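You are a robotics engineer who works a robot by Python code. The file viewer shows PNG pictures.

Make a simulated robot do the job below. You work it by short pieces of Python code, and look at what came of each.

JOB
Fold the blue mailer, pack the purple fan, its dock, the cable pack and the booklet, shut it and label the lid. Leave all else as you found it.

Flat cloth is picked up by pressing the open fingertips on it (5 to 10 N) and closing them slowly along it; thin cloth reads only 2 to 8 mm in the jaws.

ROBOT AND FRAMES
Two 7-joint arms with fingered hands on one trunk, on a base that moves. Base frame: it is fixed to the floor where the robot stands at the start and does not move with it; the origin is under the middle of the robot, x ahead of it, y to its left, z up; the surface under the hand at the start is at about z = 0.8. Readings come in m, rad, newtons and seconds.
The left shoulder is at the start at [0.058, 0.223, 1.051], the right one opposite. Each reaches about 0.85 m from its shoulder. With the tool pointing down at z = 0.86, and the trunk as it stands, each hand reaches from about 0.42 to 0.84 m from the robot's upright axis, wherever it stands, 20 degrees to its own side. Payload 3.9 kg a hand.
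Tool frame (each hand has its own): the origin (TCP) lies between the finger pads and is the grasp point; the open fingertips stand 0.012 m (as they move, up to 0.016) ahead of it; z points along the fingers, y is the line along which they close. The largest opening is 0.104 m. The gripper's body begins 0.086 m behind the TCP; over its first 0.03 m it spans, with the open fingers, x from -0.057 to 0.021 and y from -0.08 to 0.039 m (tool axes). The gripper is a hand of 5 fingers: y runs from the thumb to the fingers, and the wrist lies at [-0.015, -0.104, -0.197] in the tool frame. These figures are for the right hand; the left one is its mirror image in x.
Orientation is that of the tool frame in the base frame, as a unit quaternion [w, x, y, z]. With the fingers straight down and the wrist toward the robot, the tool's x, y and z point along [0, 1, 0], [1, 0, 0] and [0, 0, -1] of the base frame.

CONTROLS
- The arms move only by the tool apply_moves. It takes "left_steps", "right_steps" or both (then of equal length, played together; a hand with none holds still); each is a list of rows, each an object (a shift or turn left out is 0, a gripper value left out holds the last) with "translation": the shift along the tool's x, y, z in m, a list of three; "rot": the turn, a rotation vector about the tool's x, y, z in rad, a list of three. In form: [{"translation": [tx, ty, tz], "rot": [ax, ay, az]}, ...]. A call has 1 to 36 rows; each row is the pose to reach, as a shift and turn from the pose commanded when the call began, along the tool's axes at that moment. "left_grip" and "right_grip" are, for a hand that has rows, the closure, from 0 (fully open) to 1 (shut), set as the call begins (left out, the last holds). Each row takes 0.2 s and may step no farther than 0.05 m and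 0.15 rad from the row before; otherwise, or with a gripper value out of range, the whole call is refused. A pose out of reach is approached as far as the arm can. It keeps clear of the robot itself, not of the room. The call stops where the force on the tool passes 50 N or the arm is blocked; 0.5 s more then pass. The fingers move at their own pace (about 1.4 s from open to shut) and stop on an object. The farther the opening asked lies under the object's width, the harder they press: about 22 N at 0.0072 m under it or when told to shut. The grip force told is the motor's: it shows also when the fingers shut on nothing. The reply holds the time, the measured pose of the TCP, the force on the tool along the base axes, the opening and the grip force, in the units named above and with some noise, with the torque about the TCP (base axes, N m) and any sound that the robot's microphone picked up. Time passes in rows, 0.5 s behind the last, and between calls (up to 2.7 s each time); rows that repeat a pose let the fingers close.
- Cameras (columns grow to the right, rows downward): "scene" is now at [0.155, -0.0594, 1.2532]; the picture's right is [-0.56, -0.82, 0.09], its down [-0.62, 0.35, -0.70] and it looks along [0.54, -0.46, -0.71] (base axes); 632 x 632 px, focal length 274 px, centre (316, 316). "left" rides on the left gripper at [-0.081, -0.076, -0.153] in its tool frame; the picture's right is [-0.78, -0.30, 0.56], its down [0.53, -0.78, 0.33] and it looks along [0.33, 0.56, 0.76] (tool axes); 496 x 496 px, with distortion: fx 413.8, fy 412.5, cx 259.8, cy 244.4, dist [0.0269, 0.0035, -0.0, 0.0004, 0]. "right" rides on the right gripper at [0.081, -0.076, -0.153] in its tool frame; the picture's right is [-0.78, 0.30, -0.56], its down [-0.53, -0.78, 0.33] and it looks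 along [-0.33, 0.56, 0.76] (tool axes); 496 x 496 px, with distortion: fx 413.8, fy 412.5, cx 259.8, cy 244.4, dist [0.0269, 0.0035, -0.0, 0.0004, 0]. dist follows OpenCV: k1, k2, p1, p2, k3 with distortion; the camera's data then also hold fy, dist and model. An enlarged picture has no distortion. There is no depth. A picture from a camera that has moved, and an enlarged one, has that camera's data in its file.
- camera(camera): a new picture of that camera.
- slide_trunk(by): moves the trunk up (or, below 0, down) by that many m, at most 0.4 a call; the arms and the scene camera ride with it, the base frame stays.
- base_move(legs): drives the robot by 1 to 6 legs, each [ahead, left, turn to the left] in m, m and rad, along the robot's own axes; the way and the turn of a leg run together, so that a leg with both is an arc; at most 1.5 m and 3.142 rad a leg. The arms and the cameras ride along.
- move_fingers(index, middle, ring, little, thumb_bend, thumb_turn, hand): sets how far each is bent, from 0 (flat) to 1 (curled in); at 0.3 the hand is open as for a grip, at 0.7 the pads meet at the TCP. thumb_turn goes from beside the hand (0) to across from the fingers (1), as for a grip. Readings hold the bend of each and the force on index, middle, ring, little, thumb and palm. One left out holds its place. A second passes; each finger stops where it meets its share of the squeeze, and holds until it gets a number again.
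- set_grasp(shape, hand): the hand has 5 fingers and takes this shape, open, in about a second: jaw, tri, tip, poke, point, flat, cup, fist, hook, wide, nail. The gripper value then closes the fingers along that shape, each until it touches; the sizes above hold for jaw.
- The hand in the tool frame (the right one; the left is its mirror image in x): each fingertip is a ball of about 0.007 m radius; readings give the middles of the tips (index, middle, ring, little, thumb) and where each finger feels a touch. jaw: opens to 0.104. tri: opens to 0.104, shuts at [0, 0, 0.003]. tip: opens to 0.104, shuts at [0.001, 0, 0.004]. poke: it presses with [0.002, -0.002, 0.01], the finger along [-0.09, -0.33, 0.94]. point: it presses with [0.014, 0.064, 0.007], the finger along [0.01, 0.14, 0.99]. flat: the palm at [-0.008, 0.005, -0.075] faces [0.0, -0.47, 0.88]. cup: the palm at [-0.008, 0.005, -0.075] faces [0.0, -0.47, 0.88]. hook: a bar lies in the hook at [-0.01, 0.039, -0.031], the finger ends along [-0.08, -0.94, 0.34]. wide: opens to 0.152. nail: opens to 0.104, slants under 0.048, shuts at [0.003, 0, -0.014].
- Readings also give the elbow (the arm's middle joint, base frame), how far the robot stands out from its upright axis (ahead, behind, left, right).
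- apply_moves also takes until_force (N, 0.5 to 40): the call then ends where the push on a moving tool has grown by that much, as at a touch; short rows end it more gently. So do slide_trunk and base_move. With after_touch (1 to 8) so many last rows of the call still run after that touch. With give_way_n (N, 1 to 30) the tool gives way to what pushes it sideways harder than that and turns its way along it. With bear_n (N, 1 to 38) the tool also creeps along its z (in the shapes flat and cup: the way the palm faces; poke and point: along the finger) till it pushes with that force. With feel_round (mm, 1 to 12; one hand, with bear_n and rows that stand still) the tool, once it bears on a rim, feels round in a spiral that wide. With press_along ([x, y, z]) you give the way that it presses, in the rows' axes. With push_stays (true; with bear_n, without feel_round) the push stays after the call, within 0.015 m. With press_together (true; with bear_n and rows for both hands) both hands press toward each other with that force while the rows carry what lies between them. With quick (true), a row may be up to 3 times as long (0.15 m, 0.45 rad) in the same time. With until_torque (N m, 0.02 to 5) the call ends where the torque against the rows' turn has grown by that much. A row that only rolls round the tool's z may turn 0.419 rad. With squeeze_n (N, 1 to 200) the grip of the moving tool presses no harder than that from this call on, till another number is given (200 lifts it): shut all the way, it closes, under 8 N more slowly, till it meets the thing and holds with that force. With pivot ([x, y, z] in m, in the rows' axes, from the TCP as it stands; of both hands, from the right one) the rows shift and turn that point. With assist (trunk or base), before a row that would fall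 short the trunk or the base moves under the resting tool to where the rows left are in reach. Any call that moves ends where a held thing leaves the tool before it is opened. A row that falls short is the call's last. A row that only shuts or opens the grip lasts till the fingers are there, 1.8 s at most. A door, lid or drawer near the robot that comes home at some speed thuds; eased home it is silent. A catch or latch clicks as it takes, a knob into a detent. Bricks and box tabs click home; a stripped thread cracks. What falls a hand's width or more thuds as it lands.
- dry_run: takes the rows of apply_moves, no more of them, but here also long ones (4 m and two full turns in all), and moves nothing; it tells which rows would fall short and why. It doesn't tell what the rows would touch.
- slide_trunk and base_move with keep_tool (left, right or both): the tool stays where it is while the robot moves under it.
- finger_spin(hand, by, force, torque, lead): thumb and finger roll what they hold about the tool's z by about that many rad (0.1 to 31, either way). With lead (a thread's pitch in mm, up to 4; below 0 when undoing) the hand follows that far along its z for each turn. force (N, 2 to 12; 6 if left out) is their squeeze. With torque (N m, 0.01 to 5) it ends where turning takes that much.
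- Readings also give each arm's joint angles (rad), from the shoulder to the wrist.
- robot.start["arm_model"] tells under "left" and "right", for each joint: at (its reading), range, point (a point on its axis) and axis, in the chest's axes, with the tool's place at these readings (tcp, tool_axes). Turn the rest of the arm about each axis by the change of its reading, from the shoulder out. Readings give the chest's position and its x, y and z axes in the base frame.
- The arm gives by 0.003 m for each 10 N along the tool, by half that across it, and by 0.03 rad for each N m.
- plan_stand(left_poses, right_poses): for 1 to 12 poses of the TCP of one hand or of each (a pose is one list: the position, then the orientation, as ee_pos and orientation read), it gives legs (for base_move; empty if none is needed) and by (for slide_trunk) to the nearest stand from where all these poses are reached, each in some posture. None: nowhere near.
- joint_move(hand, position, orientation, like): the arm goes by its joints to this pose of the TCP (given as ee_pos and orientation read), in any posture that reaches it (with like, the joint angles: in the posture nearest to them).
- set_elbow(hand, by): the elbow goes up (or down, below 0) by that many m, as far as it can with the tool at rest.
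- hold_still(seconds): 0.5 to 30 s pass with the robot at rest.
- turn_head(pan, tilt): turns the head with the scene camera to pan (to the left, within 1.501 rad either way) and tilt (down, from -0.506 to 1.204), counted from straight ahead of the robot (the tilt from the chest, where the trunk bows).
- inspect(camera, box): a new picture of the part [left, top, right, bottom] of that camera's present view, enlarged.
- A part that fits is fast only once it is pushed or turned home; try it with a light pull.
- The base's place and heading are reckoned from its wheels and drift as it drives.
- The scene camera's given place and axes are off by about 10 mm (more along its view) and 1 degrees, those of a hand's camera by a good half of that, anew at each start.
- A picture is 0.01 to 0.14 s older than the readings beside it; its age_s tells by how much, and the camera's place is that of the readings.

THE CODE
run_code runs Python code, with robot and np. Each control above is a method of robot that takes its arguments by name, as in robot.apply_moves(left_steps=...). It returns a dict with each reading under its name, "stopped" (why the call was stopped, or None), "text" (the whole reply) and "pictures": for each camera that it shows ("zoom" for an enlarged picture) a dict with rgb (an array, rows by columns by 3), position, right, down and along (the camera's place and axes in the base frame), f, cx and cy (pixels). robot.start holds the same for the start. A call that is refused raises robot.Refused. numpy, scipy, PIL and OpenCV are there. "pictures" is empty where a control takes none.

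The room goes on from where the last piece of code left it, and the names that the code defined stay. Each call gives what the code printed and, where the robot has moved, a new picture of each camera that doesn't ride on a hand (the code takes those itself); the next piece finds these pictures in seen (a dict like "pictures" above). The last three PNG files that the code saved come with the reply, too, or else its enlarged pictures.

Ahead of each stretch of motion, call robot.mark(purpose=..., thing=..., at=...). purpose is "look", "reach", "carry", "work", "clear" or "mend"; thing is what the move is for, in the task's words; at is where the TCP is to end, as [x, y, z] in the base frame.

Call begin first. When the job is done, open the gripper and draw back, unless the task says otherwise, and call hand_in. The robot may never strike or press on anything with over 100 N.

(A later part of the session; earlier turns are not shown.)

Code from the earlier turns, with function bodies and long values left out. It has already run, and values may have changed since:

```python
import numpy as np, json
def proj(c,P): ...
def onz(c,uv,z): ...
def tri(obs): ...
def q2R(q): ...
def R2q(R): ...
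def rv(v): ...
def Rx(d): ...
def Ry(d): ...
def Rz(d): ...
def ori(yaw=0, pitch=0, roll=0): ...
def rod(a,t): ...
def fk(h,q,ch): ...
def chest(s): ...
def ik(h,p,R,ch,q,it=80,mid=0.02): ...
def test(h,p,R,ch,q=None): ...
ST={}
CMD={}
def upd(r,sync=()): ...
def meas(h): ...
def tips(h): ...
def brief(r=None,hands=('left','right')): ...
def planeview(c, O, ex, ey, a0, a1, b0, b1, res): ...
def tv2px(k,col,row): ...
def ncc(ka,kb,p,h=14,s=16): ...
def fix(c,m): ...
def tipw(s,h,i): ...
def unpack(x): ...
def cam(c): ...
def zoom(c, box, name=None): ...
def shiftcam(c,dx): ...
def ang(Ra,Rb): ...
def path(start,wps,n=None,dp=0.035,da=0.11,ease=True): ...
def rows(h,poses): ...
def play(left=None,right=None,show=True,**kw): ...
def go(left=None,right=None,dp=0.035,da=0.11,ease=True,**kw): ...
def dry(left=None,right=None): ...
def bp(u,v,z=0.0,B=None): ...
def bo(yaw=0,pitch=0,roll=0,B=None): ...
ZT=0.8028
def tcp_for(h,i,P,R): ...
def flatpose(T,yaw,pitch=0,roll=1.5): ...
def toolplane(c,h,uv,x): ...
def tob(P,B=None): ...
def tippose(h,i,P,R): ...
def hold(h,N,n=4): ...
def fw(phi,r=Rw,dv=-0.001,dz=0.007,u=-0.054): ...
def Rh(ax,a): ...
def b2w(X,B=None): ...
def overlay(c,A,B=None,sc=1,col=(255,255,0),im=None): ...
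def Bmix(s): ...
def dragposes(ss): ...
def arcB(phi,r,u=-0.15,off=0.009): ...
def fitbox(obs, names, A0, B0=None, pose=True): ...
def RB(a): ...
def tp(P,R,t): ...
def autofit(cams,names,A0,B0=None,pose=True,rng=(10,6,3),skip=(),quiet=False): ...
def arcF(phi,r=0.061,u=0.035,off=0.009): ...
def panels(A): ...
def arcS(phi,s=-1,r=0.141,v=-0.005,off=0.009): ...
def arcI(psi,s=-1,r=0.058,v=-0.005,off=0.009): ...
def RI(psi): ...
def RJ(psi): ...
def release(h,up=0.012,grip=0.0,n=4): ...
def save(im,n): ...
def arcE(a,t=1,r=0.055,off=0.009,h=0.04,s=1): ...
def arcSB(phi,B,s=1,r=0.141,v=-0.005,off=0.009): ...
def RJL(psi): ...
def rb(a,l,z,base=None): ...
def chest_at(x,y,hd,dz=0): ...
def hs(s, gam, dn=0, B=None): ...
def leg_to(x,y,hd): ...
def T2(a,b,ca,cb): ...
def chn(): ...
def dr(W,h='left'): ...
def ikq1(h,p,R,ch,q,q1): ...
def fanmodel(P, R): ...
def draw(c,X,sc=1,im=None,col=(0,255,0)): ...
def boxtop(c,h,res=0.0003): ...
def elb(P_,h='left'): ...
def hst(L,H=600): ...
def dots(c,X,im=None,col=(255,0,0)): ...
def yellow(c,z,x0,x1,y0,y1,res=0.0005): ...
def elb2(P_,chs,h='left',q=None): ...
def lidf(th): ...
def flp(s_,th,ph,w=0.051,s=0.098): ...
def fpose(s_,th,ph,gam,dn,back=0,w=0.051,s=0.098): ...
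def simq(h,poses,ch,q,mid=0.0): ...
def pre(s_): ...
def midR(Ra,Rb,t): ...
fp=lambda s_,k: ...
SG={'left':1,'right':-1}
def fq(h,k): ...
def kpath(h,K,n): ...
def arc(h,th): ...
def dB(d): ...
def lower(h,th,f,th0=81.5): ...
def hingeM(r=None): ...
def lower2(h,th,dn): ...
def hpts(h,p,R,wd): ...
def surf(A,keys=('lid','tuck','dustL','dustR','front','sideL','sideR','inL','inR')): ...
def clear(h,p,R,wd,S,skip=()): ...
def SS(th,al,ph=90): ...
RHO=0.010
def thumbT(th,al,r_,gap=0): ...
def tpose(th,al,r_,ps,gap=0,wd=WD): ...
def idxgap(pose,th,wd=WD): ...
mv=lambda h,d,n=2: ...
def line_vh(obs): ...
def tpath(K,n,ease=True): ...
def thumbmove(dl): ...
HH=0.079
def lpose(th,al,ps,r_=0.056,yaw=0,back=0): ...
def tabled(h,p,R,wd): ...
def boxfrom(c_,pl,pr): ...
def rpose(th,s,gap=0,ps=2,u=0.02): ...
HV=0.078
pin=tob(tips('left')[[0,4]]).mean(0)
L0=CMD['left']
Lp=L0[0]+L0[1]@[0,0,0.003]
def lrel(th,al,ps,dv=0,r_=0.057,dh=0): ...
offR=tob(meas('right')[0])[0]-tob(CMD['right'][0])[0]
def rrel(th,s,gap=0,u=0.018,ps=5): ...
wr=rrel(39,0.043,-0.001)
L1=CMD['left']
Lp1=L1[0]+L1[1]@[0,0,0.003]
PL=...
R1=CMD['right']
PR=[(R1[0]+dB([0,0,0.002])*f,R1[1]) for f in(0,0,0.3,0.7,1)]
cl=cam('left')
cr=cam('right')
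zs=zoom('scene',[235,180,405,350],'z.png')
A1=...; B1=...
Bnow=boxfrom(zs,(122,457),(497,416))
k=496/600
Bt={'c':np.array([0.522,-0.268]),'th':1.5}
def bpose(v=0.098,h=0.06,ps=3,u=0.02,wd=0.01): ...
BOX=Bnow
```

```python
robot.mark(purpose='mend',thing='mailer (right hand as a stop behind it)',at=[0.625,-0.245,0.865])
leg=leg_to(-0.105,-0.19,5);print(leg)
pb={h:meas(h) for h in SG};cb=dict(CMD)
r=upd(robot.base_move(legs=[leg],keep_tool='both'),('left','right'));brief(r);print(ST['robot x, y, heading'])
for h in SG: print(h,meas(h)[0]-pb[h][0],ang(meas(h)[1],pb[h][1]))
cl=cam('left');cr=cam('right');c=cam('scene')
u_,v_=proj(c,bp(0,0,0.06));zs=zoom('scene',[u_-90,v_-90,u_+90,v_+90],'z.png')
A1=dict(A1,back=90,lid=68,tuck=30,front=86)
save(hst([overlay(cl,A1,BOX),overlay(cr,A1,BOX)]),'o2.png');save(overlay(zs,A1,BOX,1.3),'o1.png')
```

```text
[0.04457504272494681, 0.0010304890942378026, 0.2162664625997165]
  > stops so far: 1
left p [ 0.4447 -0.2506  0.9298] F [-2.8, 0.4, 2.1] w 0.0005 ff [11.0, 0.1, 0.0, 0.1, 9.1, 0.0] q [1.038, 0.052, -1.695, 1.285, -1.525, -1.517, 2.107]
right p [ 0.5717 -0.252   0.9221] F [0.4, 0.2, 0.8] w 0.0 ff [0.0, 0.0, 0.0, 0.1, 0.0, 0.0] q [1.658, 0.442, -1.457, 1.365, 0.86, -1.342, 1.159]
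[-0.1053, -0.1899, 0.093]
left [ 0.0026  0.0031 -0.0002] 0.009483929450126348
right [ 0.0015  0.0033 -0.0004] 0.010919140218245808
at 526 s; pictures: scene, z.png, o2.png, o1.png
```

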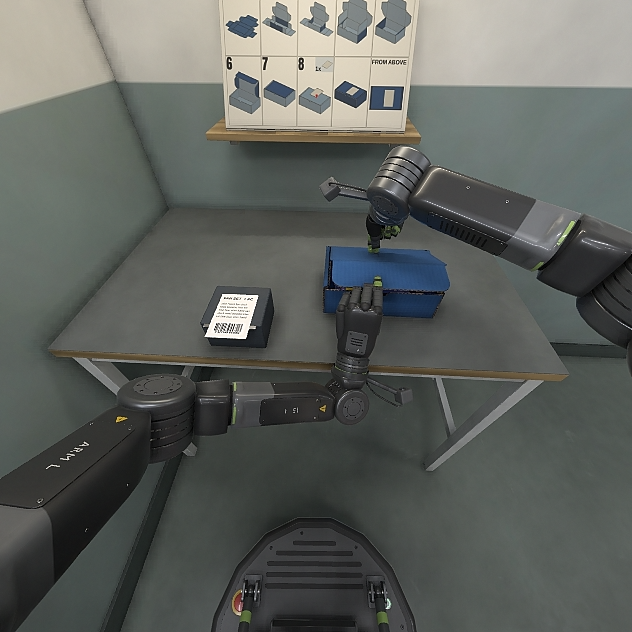

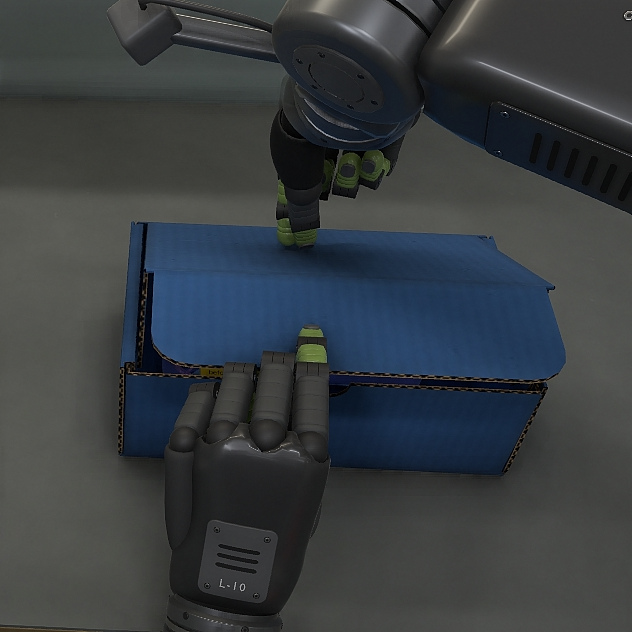

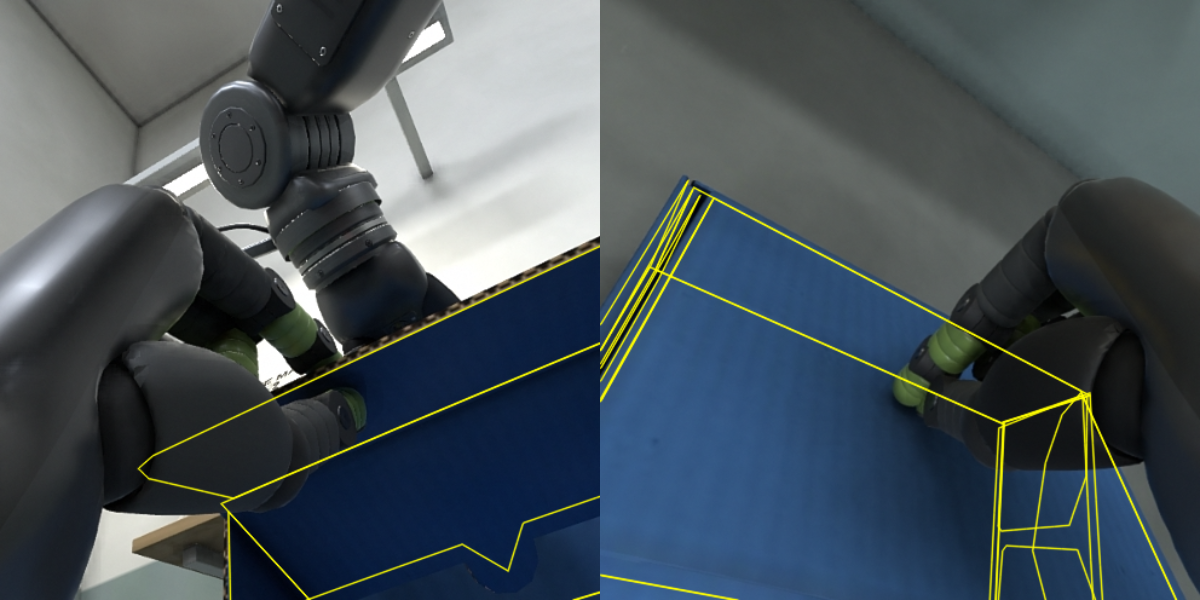

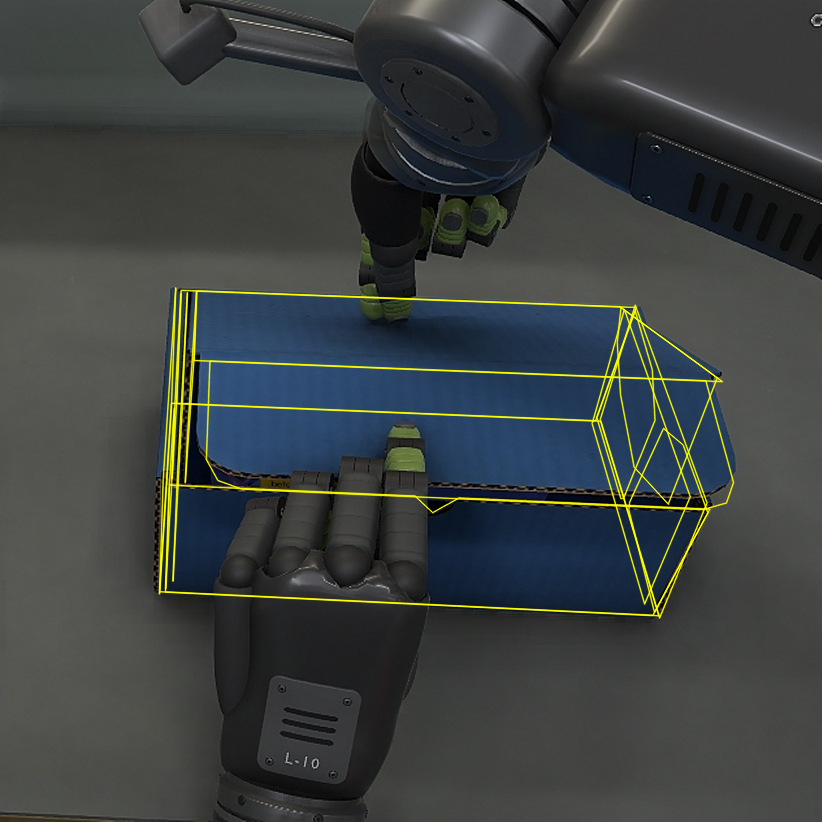

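```python
BOX={'c':np.array([0.559,-0.2765]),'th':2.0};HV=0.077
print(tob(tips('left')[[0,4]]).mean(0))
WB=0.014
w=bpose(0.112,0.062,12,0.02,WB)
W=[(bpose(0.06,0.124,7,0.02,WB)),(bpose(0.108,0.10,11,0.02,WB)),w]
print(dr(W,'right'))
r=go(right=W,right_grip=0.865,dp=0.025);hingeM()
print(np.round(tob(tips('right')[[0,4]]),4))
cr=cam('right');zs=zoom('scene',[u_-90,v_-100,u_+90,v_+80],'z.png');save(cr['rgb'],'r.png')
```

```text
[ 0.0268 -0.1107  0.1293]
every row is in reach
  > right joints allow a turn about the tool's z of: [0.524, -0.524]
  > stops so far: 1
left p [ 0.444  -0.2507  0.9298] F [-0.9, 0.1, 1.1] w 0.0005 ff [10.5, 0.0, 0.0, 0.0, 9.3, 0.1] q [1.037, 0.054, -1.695, 1.292, -1.527, -1.518, 2.101]
right p [ 0.6846 -0.2507  0.8697] F [-0.2, -0.2, -0.3] w 0.0157 ff [0.1, 0.1, 0.0, 0.1, 0.0, 0.0] q [1.569, 0.222, -1.464, 0.752, 0.852, -0.862, 0.808]
left F(u,v,h) [ 0.1 -0.9  1.1] M 0.167 -0.03 [-0.01 -0.03  0.01]
right F(u,v,h) [-0.2 -0.2 -0.3] M 0.017 0.01 [-0.01  0.01  0.02]
total 0.165
[[0.0218 0.1413 0.0662]
 [0.0211 0.1122 0.0603]]
at 530 s; pictures: scene, z.png, r.png
```

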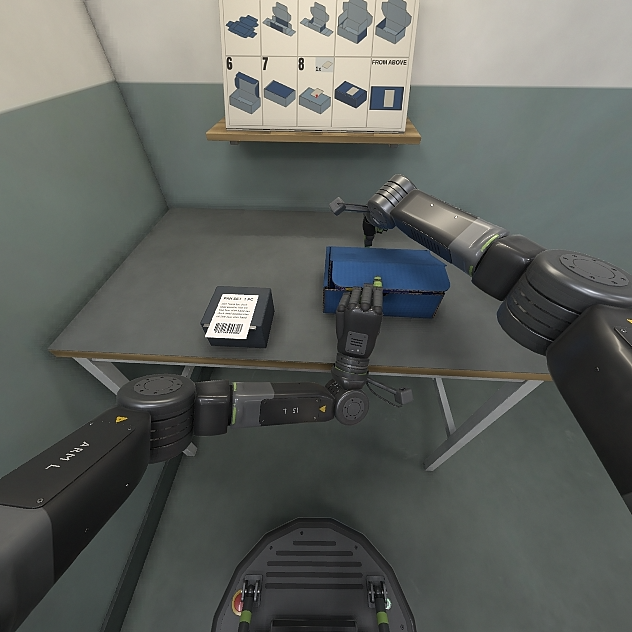

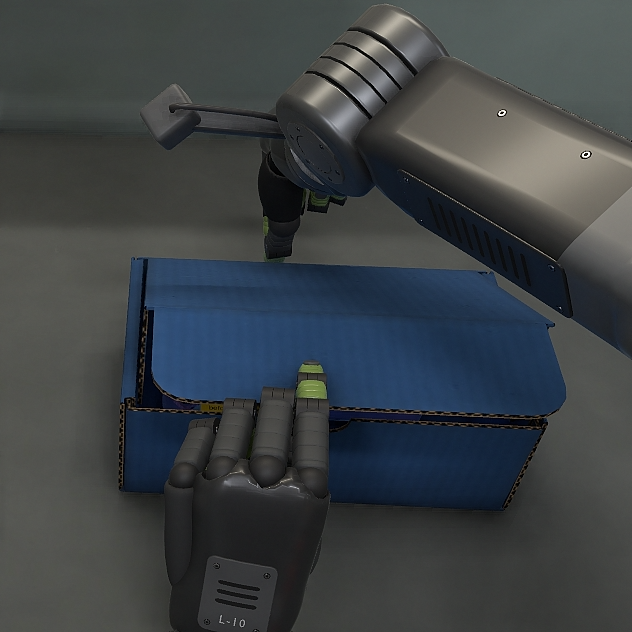

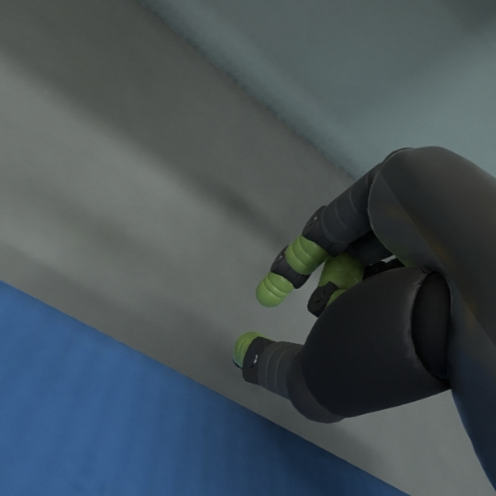

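```python
pin=tob(tips('left')[[0,4]]).mean(0);L0=CMD['left'];Lp=L0[0]+L0[1]@[0,0,0.003]
wl=tp(Lp+dB([0,-0.135-pin[1],0.172-pin[2]]),ori(-6,88),[0,0,0.003])
n=8
PR=path(CMD['right'],[bpose(0.098,0.062,7,0.02,WB),bpose(0.060,0.063,1,0.02,WB)],n=n)
PL=[L0]*2+path(L0,[wl],n=n-2)
r=play(left=PL,right=PR);CMD['left']=PL[-1];CMD['right']=PR[-1];hingeM()
print(np.round(tob(tips('left')[[0,4]]),4),ST['left_touch'],np.round(tob(tips('right')[[0,4]]),4),ST['right_touch'],ST['right_elbow'])
cl=cam('left');cr=cam('right');zs=zoom('scene',[u_-90,v_-90,u_+90,v_+90],'z.png')
Bt={'c':BOX['c']-[0.038,0.0013],'th':2.0};A1=dict(A1,lid=54,tuck=30)
save(hst([overlay(cl,A1,Bt),overlay(cr,A1,Bt)]),'o2.png');save(overlay(zs,A1,Bt,1.3),'o1.png')
```

```text
> left joints allow a turn about the tool's z of: [2.618, -1.222]
  > right joints allow a turn about the tool's z of: [0.698, -0.873]
  > stops so far: 1
left p [ 0.42   -0.2497  0.9747] F [0.0, -0.8, 0.2] w 0.0005 ff [9.9, 0.0, 0.0, 0.1, 9.7, 0.0] q [1.044, 0.136, -1.578, 1.696, -1.267, -1.412, 1.7]
right p [ 0.6339 -0.2532  0.8705] F [0.1, 0.2, 0.2] w 0.0156 ff [0.0, 0.0, 0.0, 0.1, 0.1, 0.0] q [1.583, 0.288, -1.422, 0.909, 0.969, -1.096, 0.773]
left F(u,v,h) [-0.8 -0.   0.2] M 0.04 0.049 [0.02 0.05 0.02]
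right F(u,v,h) [0.2 0.1 0.2] M -0.001 -0.021 [ 0.04 -0.02 -0.01]
total 0.067
[[ 0.0278 -0.1339  0.1796]
 [ 0.0294 -0.1356  0.1672]] [[-0.0031, 0.0042, 0.0034], None, None, None, [-0.0015, 0.0, 0.0036]] [[0.021  0.0901 0.0642]
 [0.0205 0.0604 0.0639]] [None, None, None, None, [0.0075, -0.0449, 0.0108]] [0.284, -0.4524, 1.0603]
at 533 s; pictures: scene, z.png, o2.png, o1.png
```

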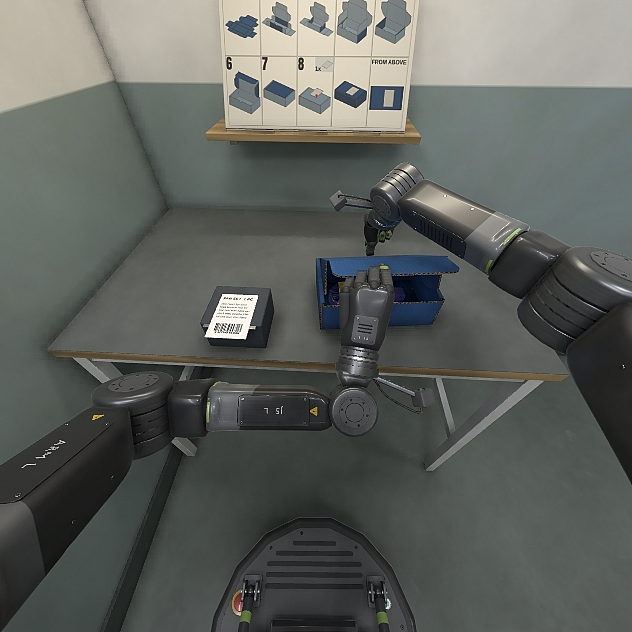

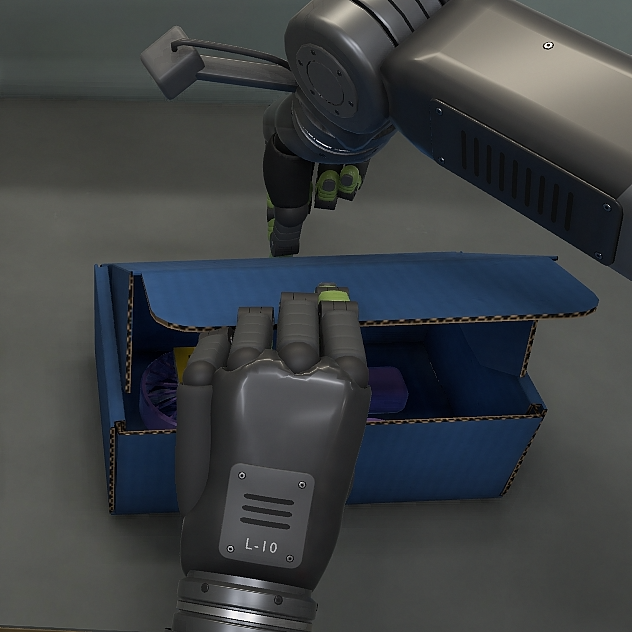

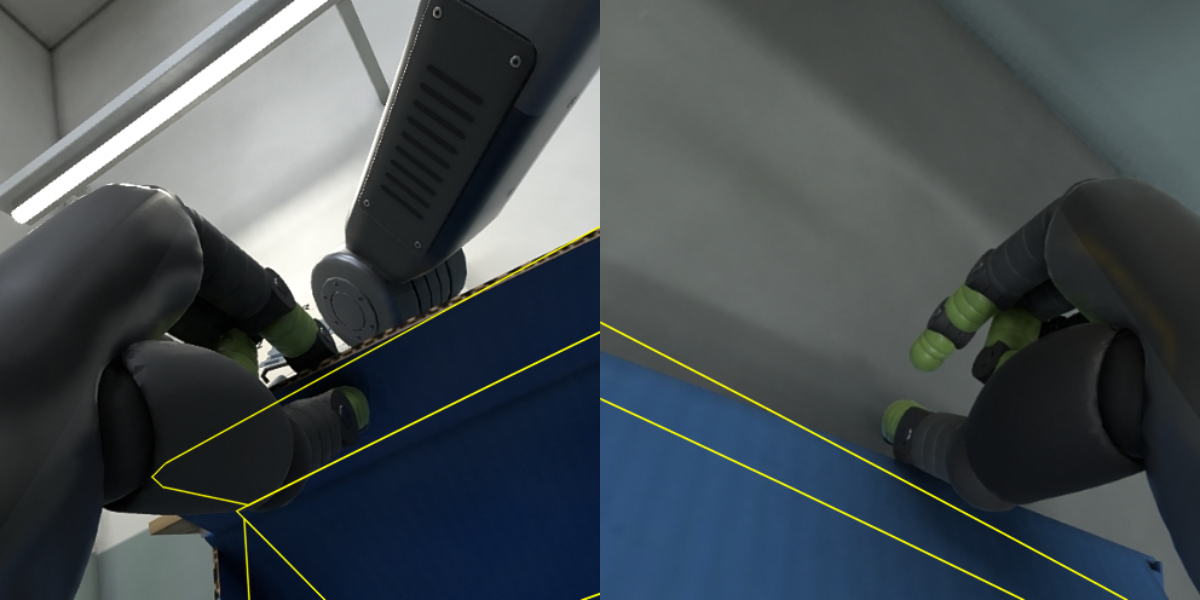

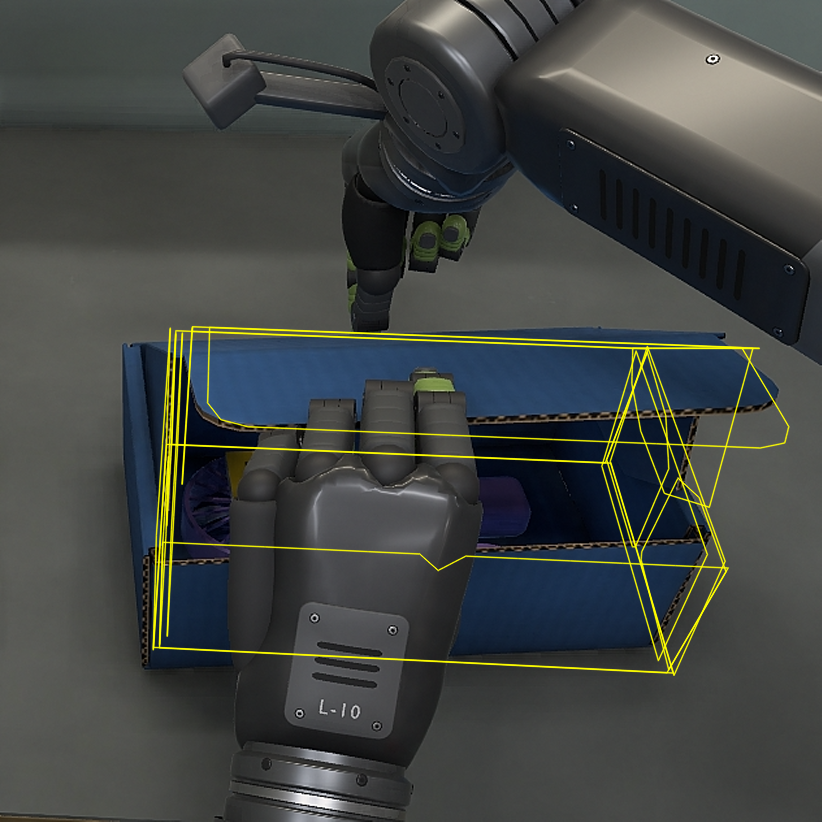

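```python
B0=boxfrom(zs,(110,513),(503,496));print(B0)
B1,A1=autofit([zs,cr,cl],['lid','tuck'],dict(A1,lid=55,tuck=26),B0,rng=(8,5,3),skip=('dustL','dustR'))
BOX=B1
k=496/600
print('tip',line_vh([(cl,(500*k,279*k)),(zs,(420,321))]),'crease',line_vh([(cl,(500*k,398*k)),(zs,(420,260))]))
print('pin',tob(tips('left')[[0,4]]).mean(0),'R',tob(tips('right')[[0,4]]))
print('hinge',tob(onz(cr,(200*k,421*k),ZT+0.081)),tob(onz(cr,(50*k,370*k),ZT+0.081)),tob(onz(cr,(500*k,536*k),ZT+0.081)))
save(hst([overlay(cl,A1,B1),overlay(cr,A1,B1)]),'o2.png');save(overlay(zs,A1,B1,1.3),'o1.png')
```

```text
{'c': array([ 0.5251, -0.264 ]), 'th': 8.896183528805265}
{'c': array([ 0.5255, -0.2621]), 'th': 9.01} {'back': 90.0, 'lid': 53.5, 'front': 86.0, 'sideR': 92.4, 'sideL': 90.0, 'earBR': 90.0, 'earFR': 90.0, 'inR': 180.0, 'earBL': 90.0, 'earFL': 90.0, 'inL': 180.0, 'dustR': 89.0, 'dustL': 89.0, 'tuck': 28.0} 126 med 0.2
tip [-0.1166  0.1773] crease [-0.0459  0.1603]
pin [ 0.0254 -0.0994  0.1734] R [[-0.0097  0.1229  0.0642]
 [-0.0065  0.0933  0.0639]]
hinge [[0.0338 0.0763 0.081 ]] [[0.0736 0.0753 0.081 ]] [[-0.0898  0.0759  0.081 ]]
at 533 s; pictures: o2.png, o1.png
```

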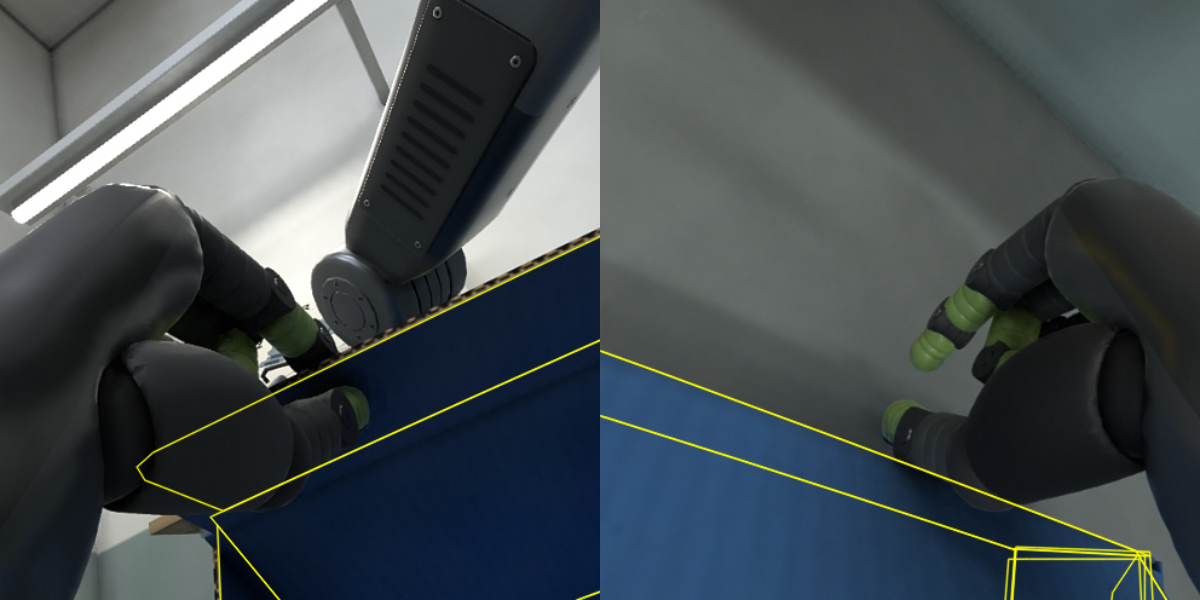

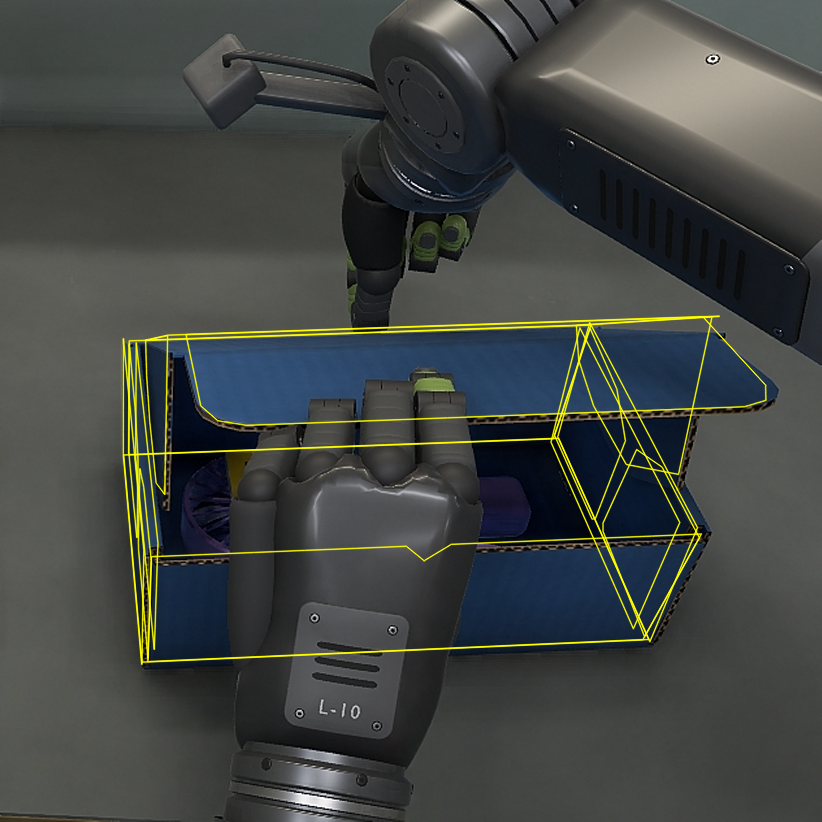

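```python
BOX={'c':np.array([0.5247,-0.263]),'th':9.0};HV=0.076
pin=tob(tips('left')[[0,4]]).mean(0);L0=CMD['left'];Lp=L0[0]+L0[1]@[0,0,0.003];R0=CMD['right']
def lat(v,h,ps,yaw=-5): return tp(Lp+dB([0,v-pin[1],h-pin[2]]),ori(yaw,ps),[0,0,0.003])
PR=[(R0[0]+dB(d),R0[1]) for d in([0.008,0.001,0],[0.019,0.001,0],[0.026,0,0],[0.026,-0.002,0],[0.026,-0.004,0])]
PL=[L0]*2+[lat(*x) for x in((-0.098,0.173,88.5),(-0.0945,0.171,90),(-0.090,0.168,91.5),(-0.085,0.1645,93),(-0.080,0.160,94.5),(-0.075,0.1555,96),(-0.071,0.151,97))]
print(tabled('left',*PL[-1],0.003))
robot.mark(purpose='work',thing='lid tuck of the mailer',at=[float(x) for x in PL[-1][0]])
r=play(left=PL,right=PR);CMD['left']=PL[-1];CMD['right']=PR[-1];hingeM()
def look(A0,B0=None,box=None):
    global cl,cr,zs,B1,A1
    cl=cam('left');cr=cam('right');zs=zoom('scene',box or [u_-90,v_-90,u_+90,v_+90],'z.png')
    A1=dict(A1,**A0);B1=B0 or BOX
    save(hst([overlay(cl,A1,B1),overlay(cr,A1,B1)]),'o2.png');save(overlay(zs,A1,B1,1.3),'o1.png')
    print('L',np.round(tob(tips('left')[[0,4]]),4).tolist(),ST['left_touch'],'\nR',np.round(tob(tips('right')[[0,4]]),4).tolist())
look(dict(lid=48,tuck=76))
```

```text
(np.float64(0.033), 18)
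  > left joints allow a turn about the tool's z of: [2.967, -1.396]
  > right joints allow a turn about the tool's z of: [0.698, -0.873]
  > stops so far: 1
left p [ 0.4434 -0.246   0.955 ] F [-7.2, 0.0, 3.5] w 0.0005 ff [17.7, 0.1, 0.0, 0.0, 10.7, 0.0] q [1.051, 0.077, -1.639, 1.415, -1.447, -1.478, 1.941]
right p [ 0.6267 -0.2279  0.8721] F [5.8, 1.2, 3.8] w 0.0151 ff [0.0, 0.0, 0.0, 0.0, 7.1, 0.1] q [1.585, 0.241, -1.419, 0.902, 0.946, -1.119, 0.812]
left F(u,v,h) [ 1.1 -7.1  3.5] M 0.017 -0.169 [ 0.01 -0.17 -0.03]
right F(u,v,h) [0.3 5.9 3.8] M -0.172 0.105 [-0.04  0.1  -0.01]
total -0.22
L [[0.0256, -0.0753, 0.1606], [0.0269, -0.0741, 0.1462]] [[-0.0018, 0.0044, 0.0055], None, None, None, [-0.0017, -0.0022, -0.0021]] 
R [[0.0172, 0.1206, 0.0658], [0.0204, 0.0911, 0.0655]]
at 535 s; pictures: scene, z.png, o2.png, o1.png
```

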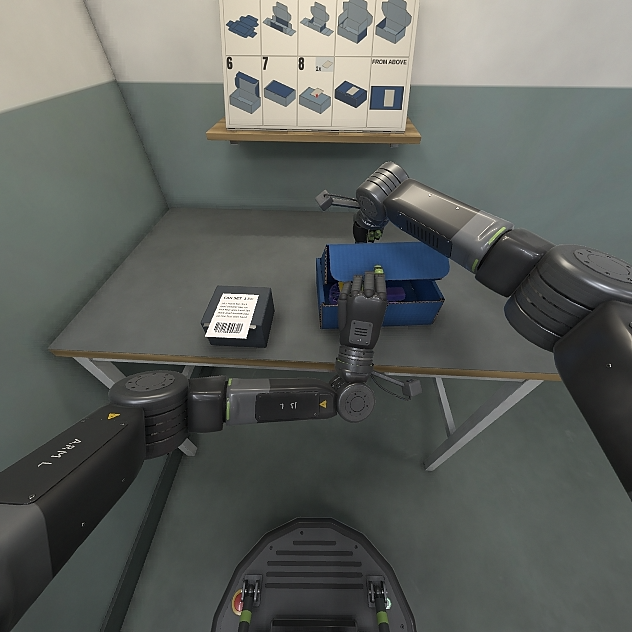

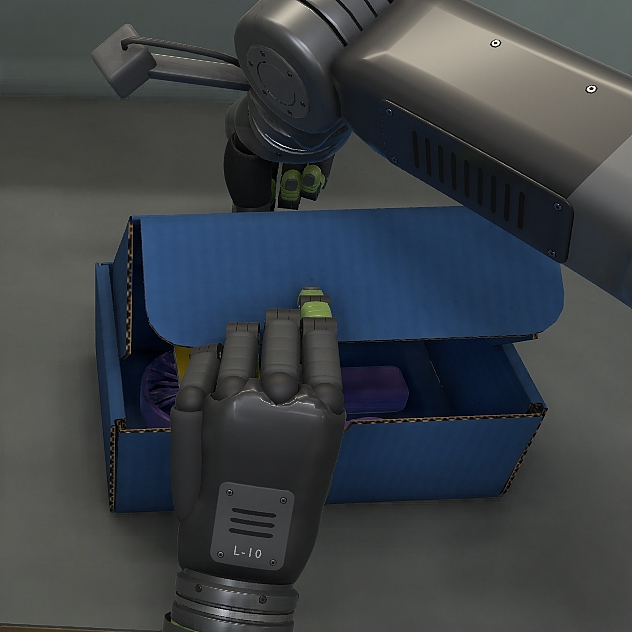

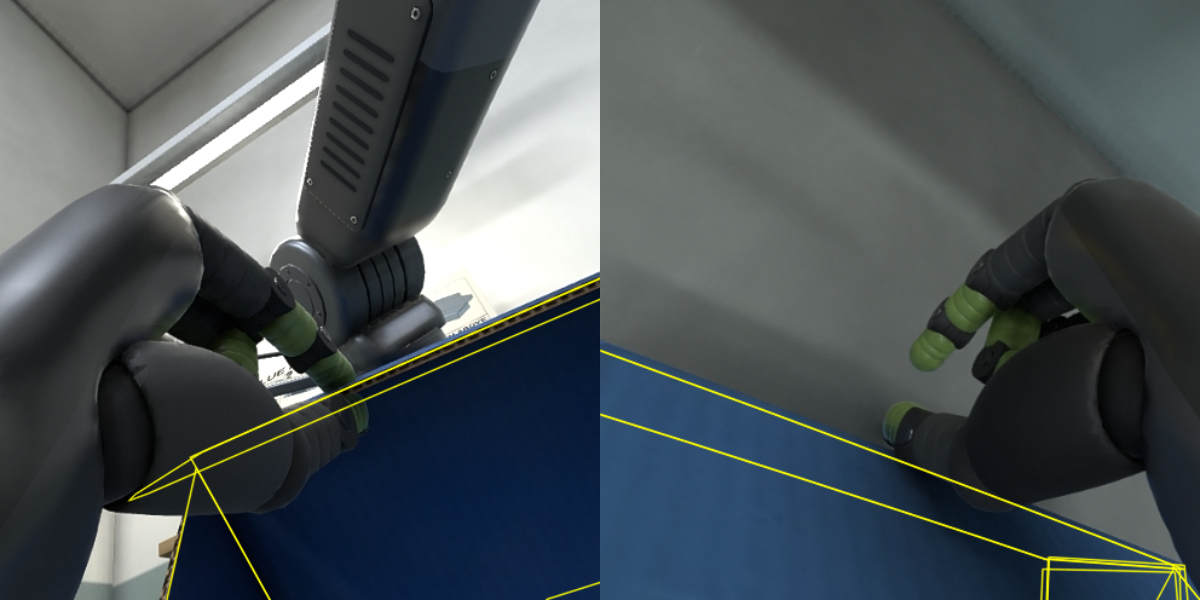

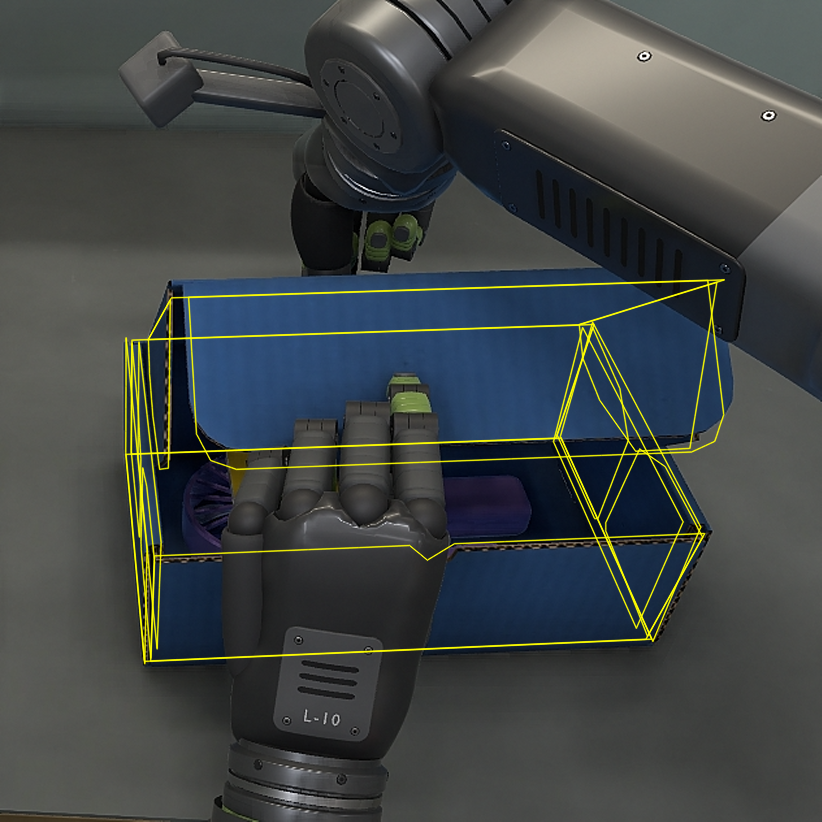

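```python
PL=[lat(*x) for x in((-0.068,0.148,98.7),(-0.0645,0.145,100.5),(-0.061,0.142,102))]
print(tabled('left',*PL[-1],0.003))
r=play(left=PL);CMD['left']=PL[-1];hingeM()
look(dict(lid=46,tuck=88));print(ST['left_bend'],ST['left_fingertips'])
```

```text
(np.float64(0.008), 18)
  > left joints allow a turn about the tool's z of: [3.142, -1.396]
  > stops so far: 1
left p [ 0.4526 -0.2456  0.9452] F [-8.6, -0.3, 5.9] w 0.0006 ff [23.2, 0.1, 0.1, 0.0, 12.3, 0.1] q [1.049, 0.035, -1.663, 1.257, -1.538, -1.529, 2.068]
right p [ 0.6268 -0.228   0.8723] F [5.3, 1.6, 3.4] w 0.0146 ff [0.1, 0.0, 0.1, 0.0, 7.2, 0.0] q [1.585, 0.239, -1.419, 0.901, 0.946, -1.117, 0.81]
left F(u,v,h) [ 1.  -8.5  5.9] M 0.311 -0.412 [-0.02 -0.42 -0.1 ]
right F(u,v,h) [0.8 5.5 3.4] M -0.155 0.153 [-0.03  0.15  0.  ]
total -0.103
L [[0.026, -0.0677, 0.1522], [0.0268, -0.0651, 0.1383]] [[-0.0021, 0.0057, 0.0058], None, None, None, [-0.0014, -0.007, -0.0107]] 
R [[0.0171, 0.1207, 0.066], [0.0203, 0.0912, 0.0657]]
[0.67, 1.0, 1.0, 1.0, 0.7, 1.0] [[-0.0022, 0.0092, 0.0036], [0.0077, -0.0017, -0.0586], [0.0244, -0.0046, -0.0649], [0.0374, -0.0063, -0.0699], [-0.0008, -0.0048, 0.0027]]
at 536 s; pictures: scene, z.png, o2.png, o1.png
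```

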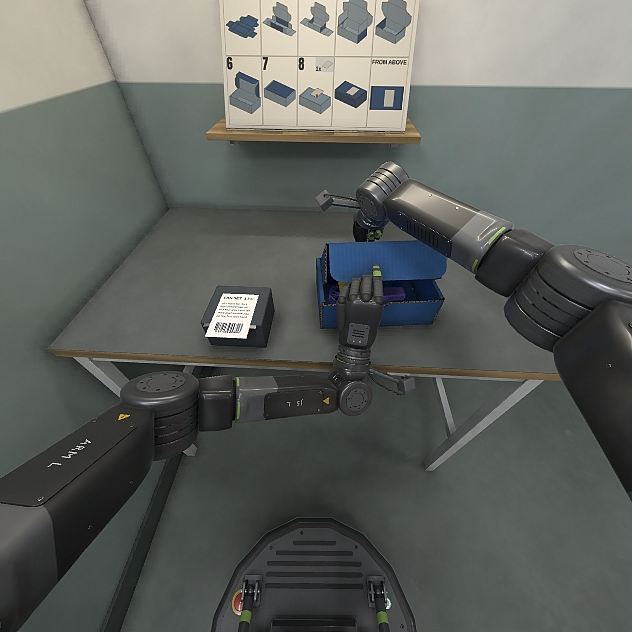

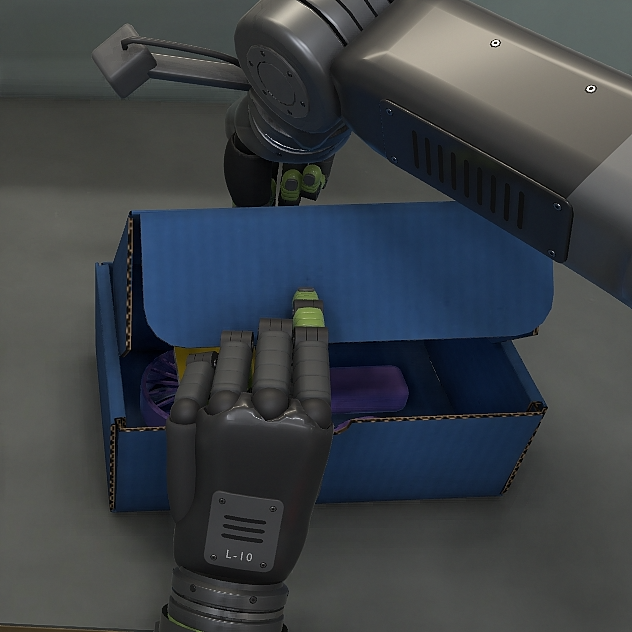

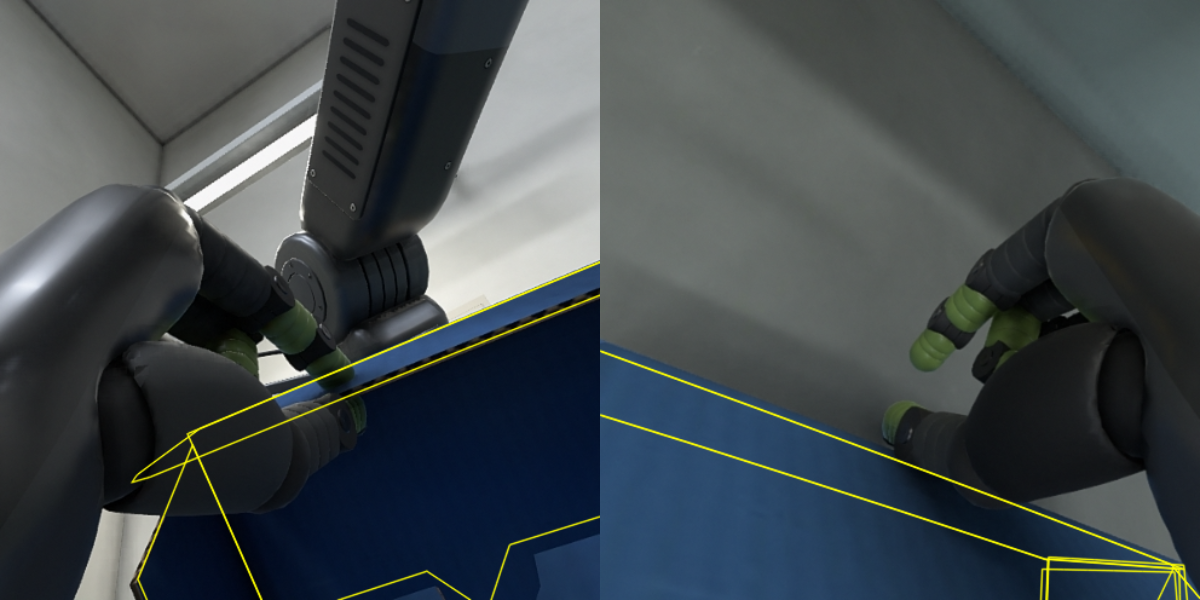

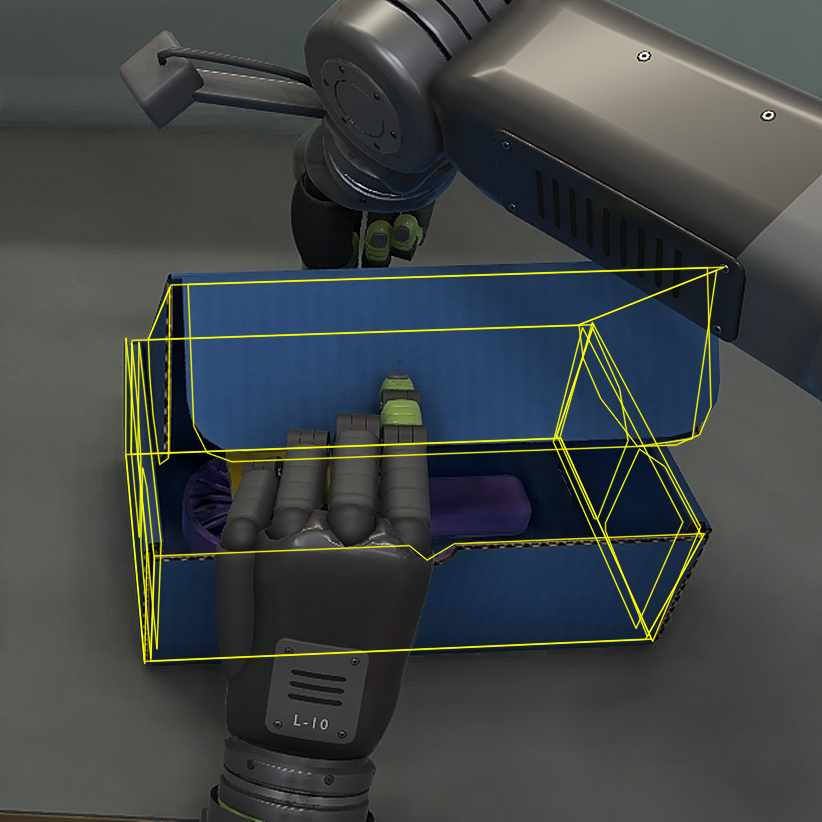

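```python
r=upd(robot.move_fingers(thumb_bend=0.53,hand='left'));brief(r);hingeM()
look(dict(lid=45,tuck=90));print(ST['left_bend'],ST['left_fingertips'])
print(tob(CMD['left'][0]),tob(meas('left')[0]))
```

```text
> stops so far: 1
left p [ 0.4561 -0.2449  0.9423] F [-3.5, -0.1, 0.5] w 0.0265 ff [3.3, 0.1, 0.0, 0.1, 0.1, 0.0] q [1.047, 0.037, -1.662, 1.26, -1.527, -1.522, 2.061]
right p [ 0.627  -0.2282  0.8721] F [4.9, 1.6, 3.4] w 0.0158 ff [0.0, 0.1, 0.1, 0.0, 6.1, 0.1] q [1.587, 0.243, -1.419, 0.908, 0.946, -1.121, 0.813]
left F(u,v,h) [ 0.4 -3.5  0.5] M -0.14 -0.056 [-0.02 -0.06 -0.03]
right F(u,v,h) [0.8 5.1 3.4] M -0.153 0.125 [0.02 0.13 0.  ]
total -0.224
L [[0.0261, -0.0623, 0.154], [0.0274, -0.0553, 0.1129]] [[-0.0026, 0.0089, 0.0081], None, None, None, None] 
R [[0.0169, 0.1209, 0.0658], [0.0197, 0.091, 0.0657]]
[0.63, 1.0, 1.0, 1.0, 0.57, 1.0] [[-0.0018, 0.0135, 0.0062], [0.0077, -0.0017, -0.0586], [0.0244, -0.0046, -0.0649], [0.036, -0.006, -0.0694], [0.0011, -0.028, 0.0038]]
[[ 0.0275 -0.0631  0.1382]] [[ 0.0286 -0.0649  0.1395]]
at 537 s; pictures: scene, z.png, o2.png, o1.png
```

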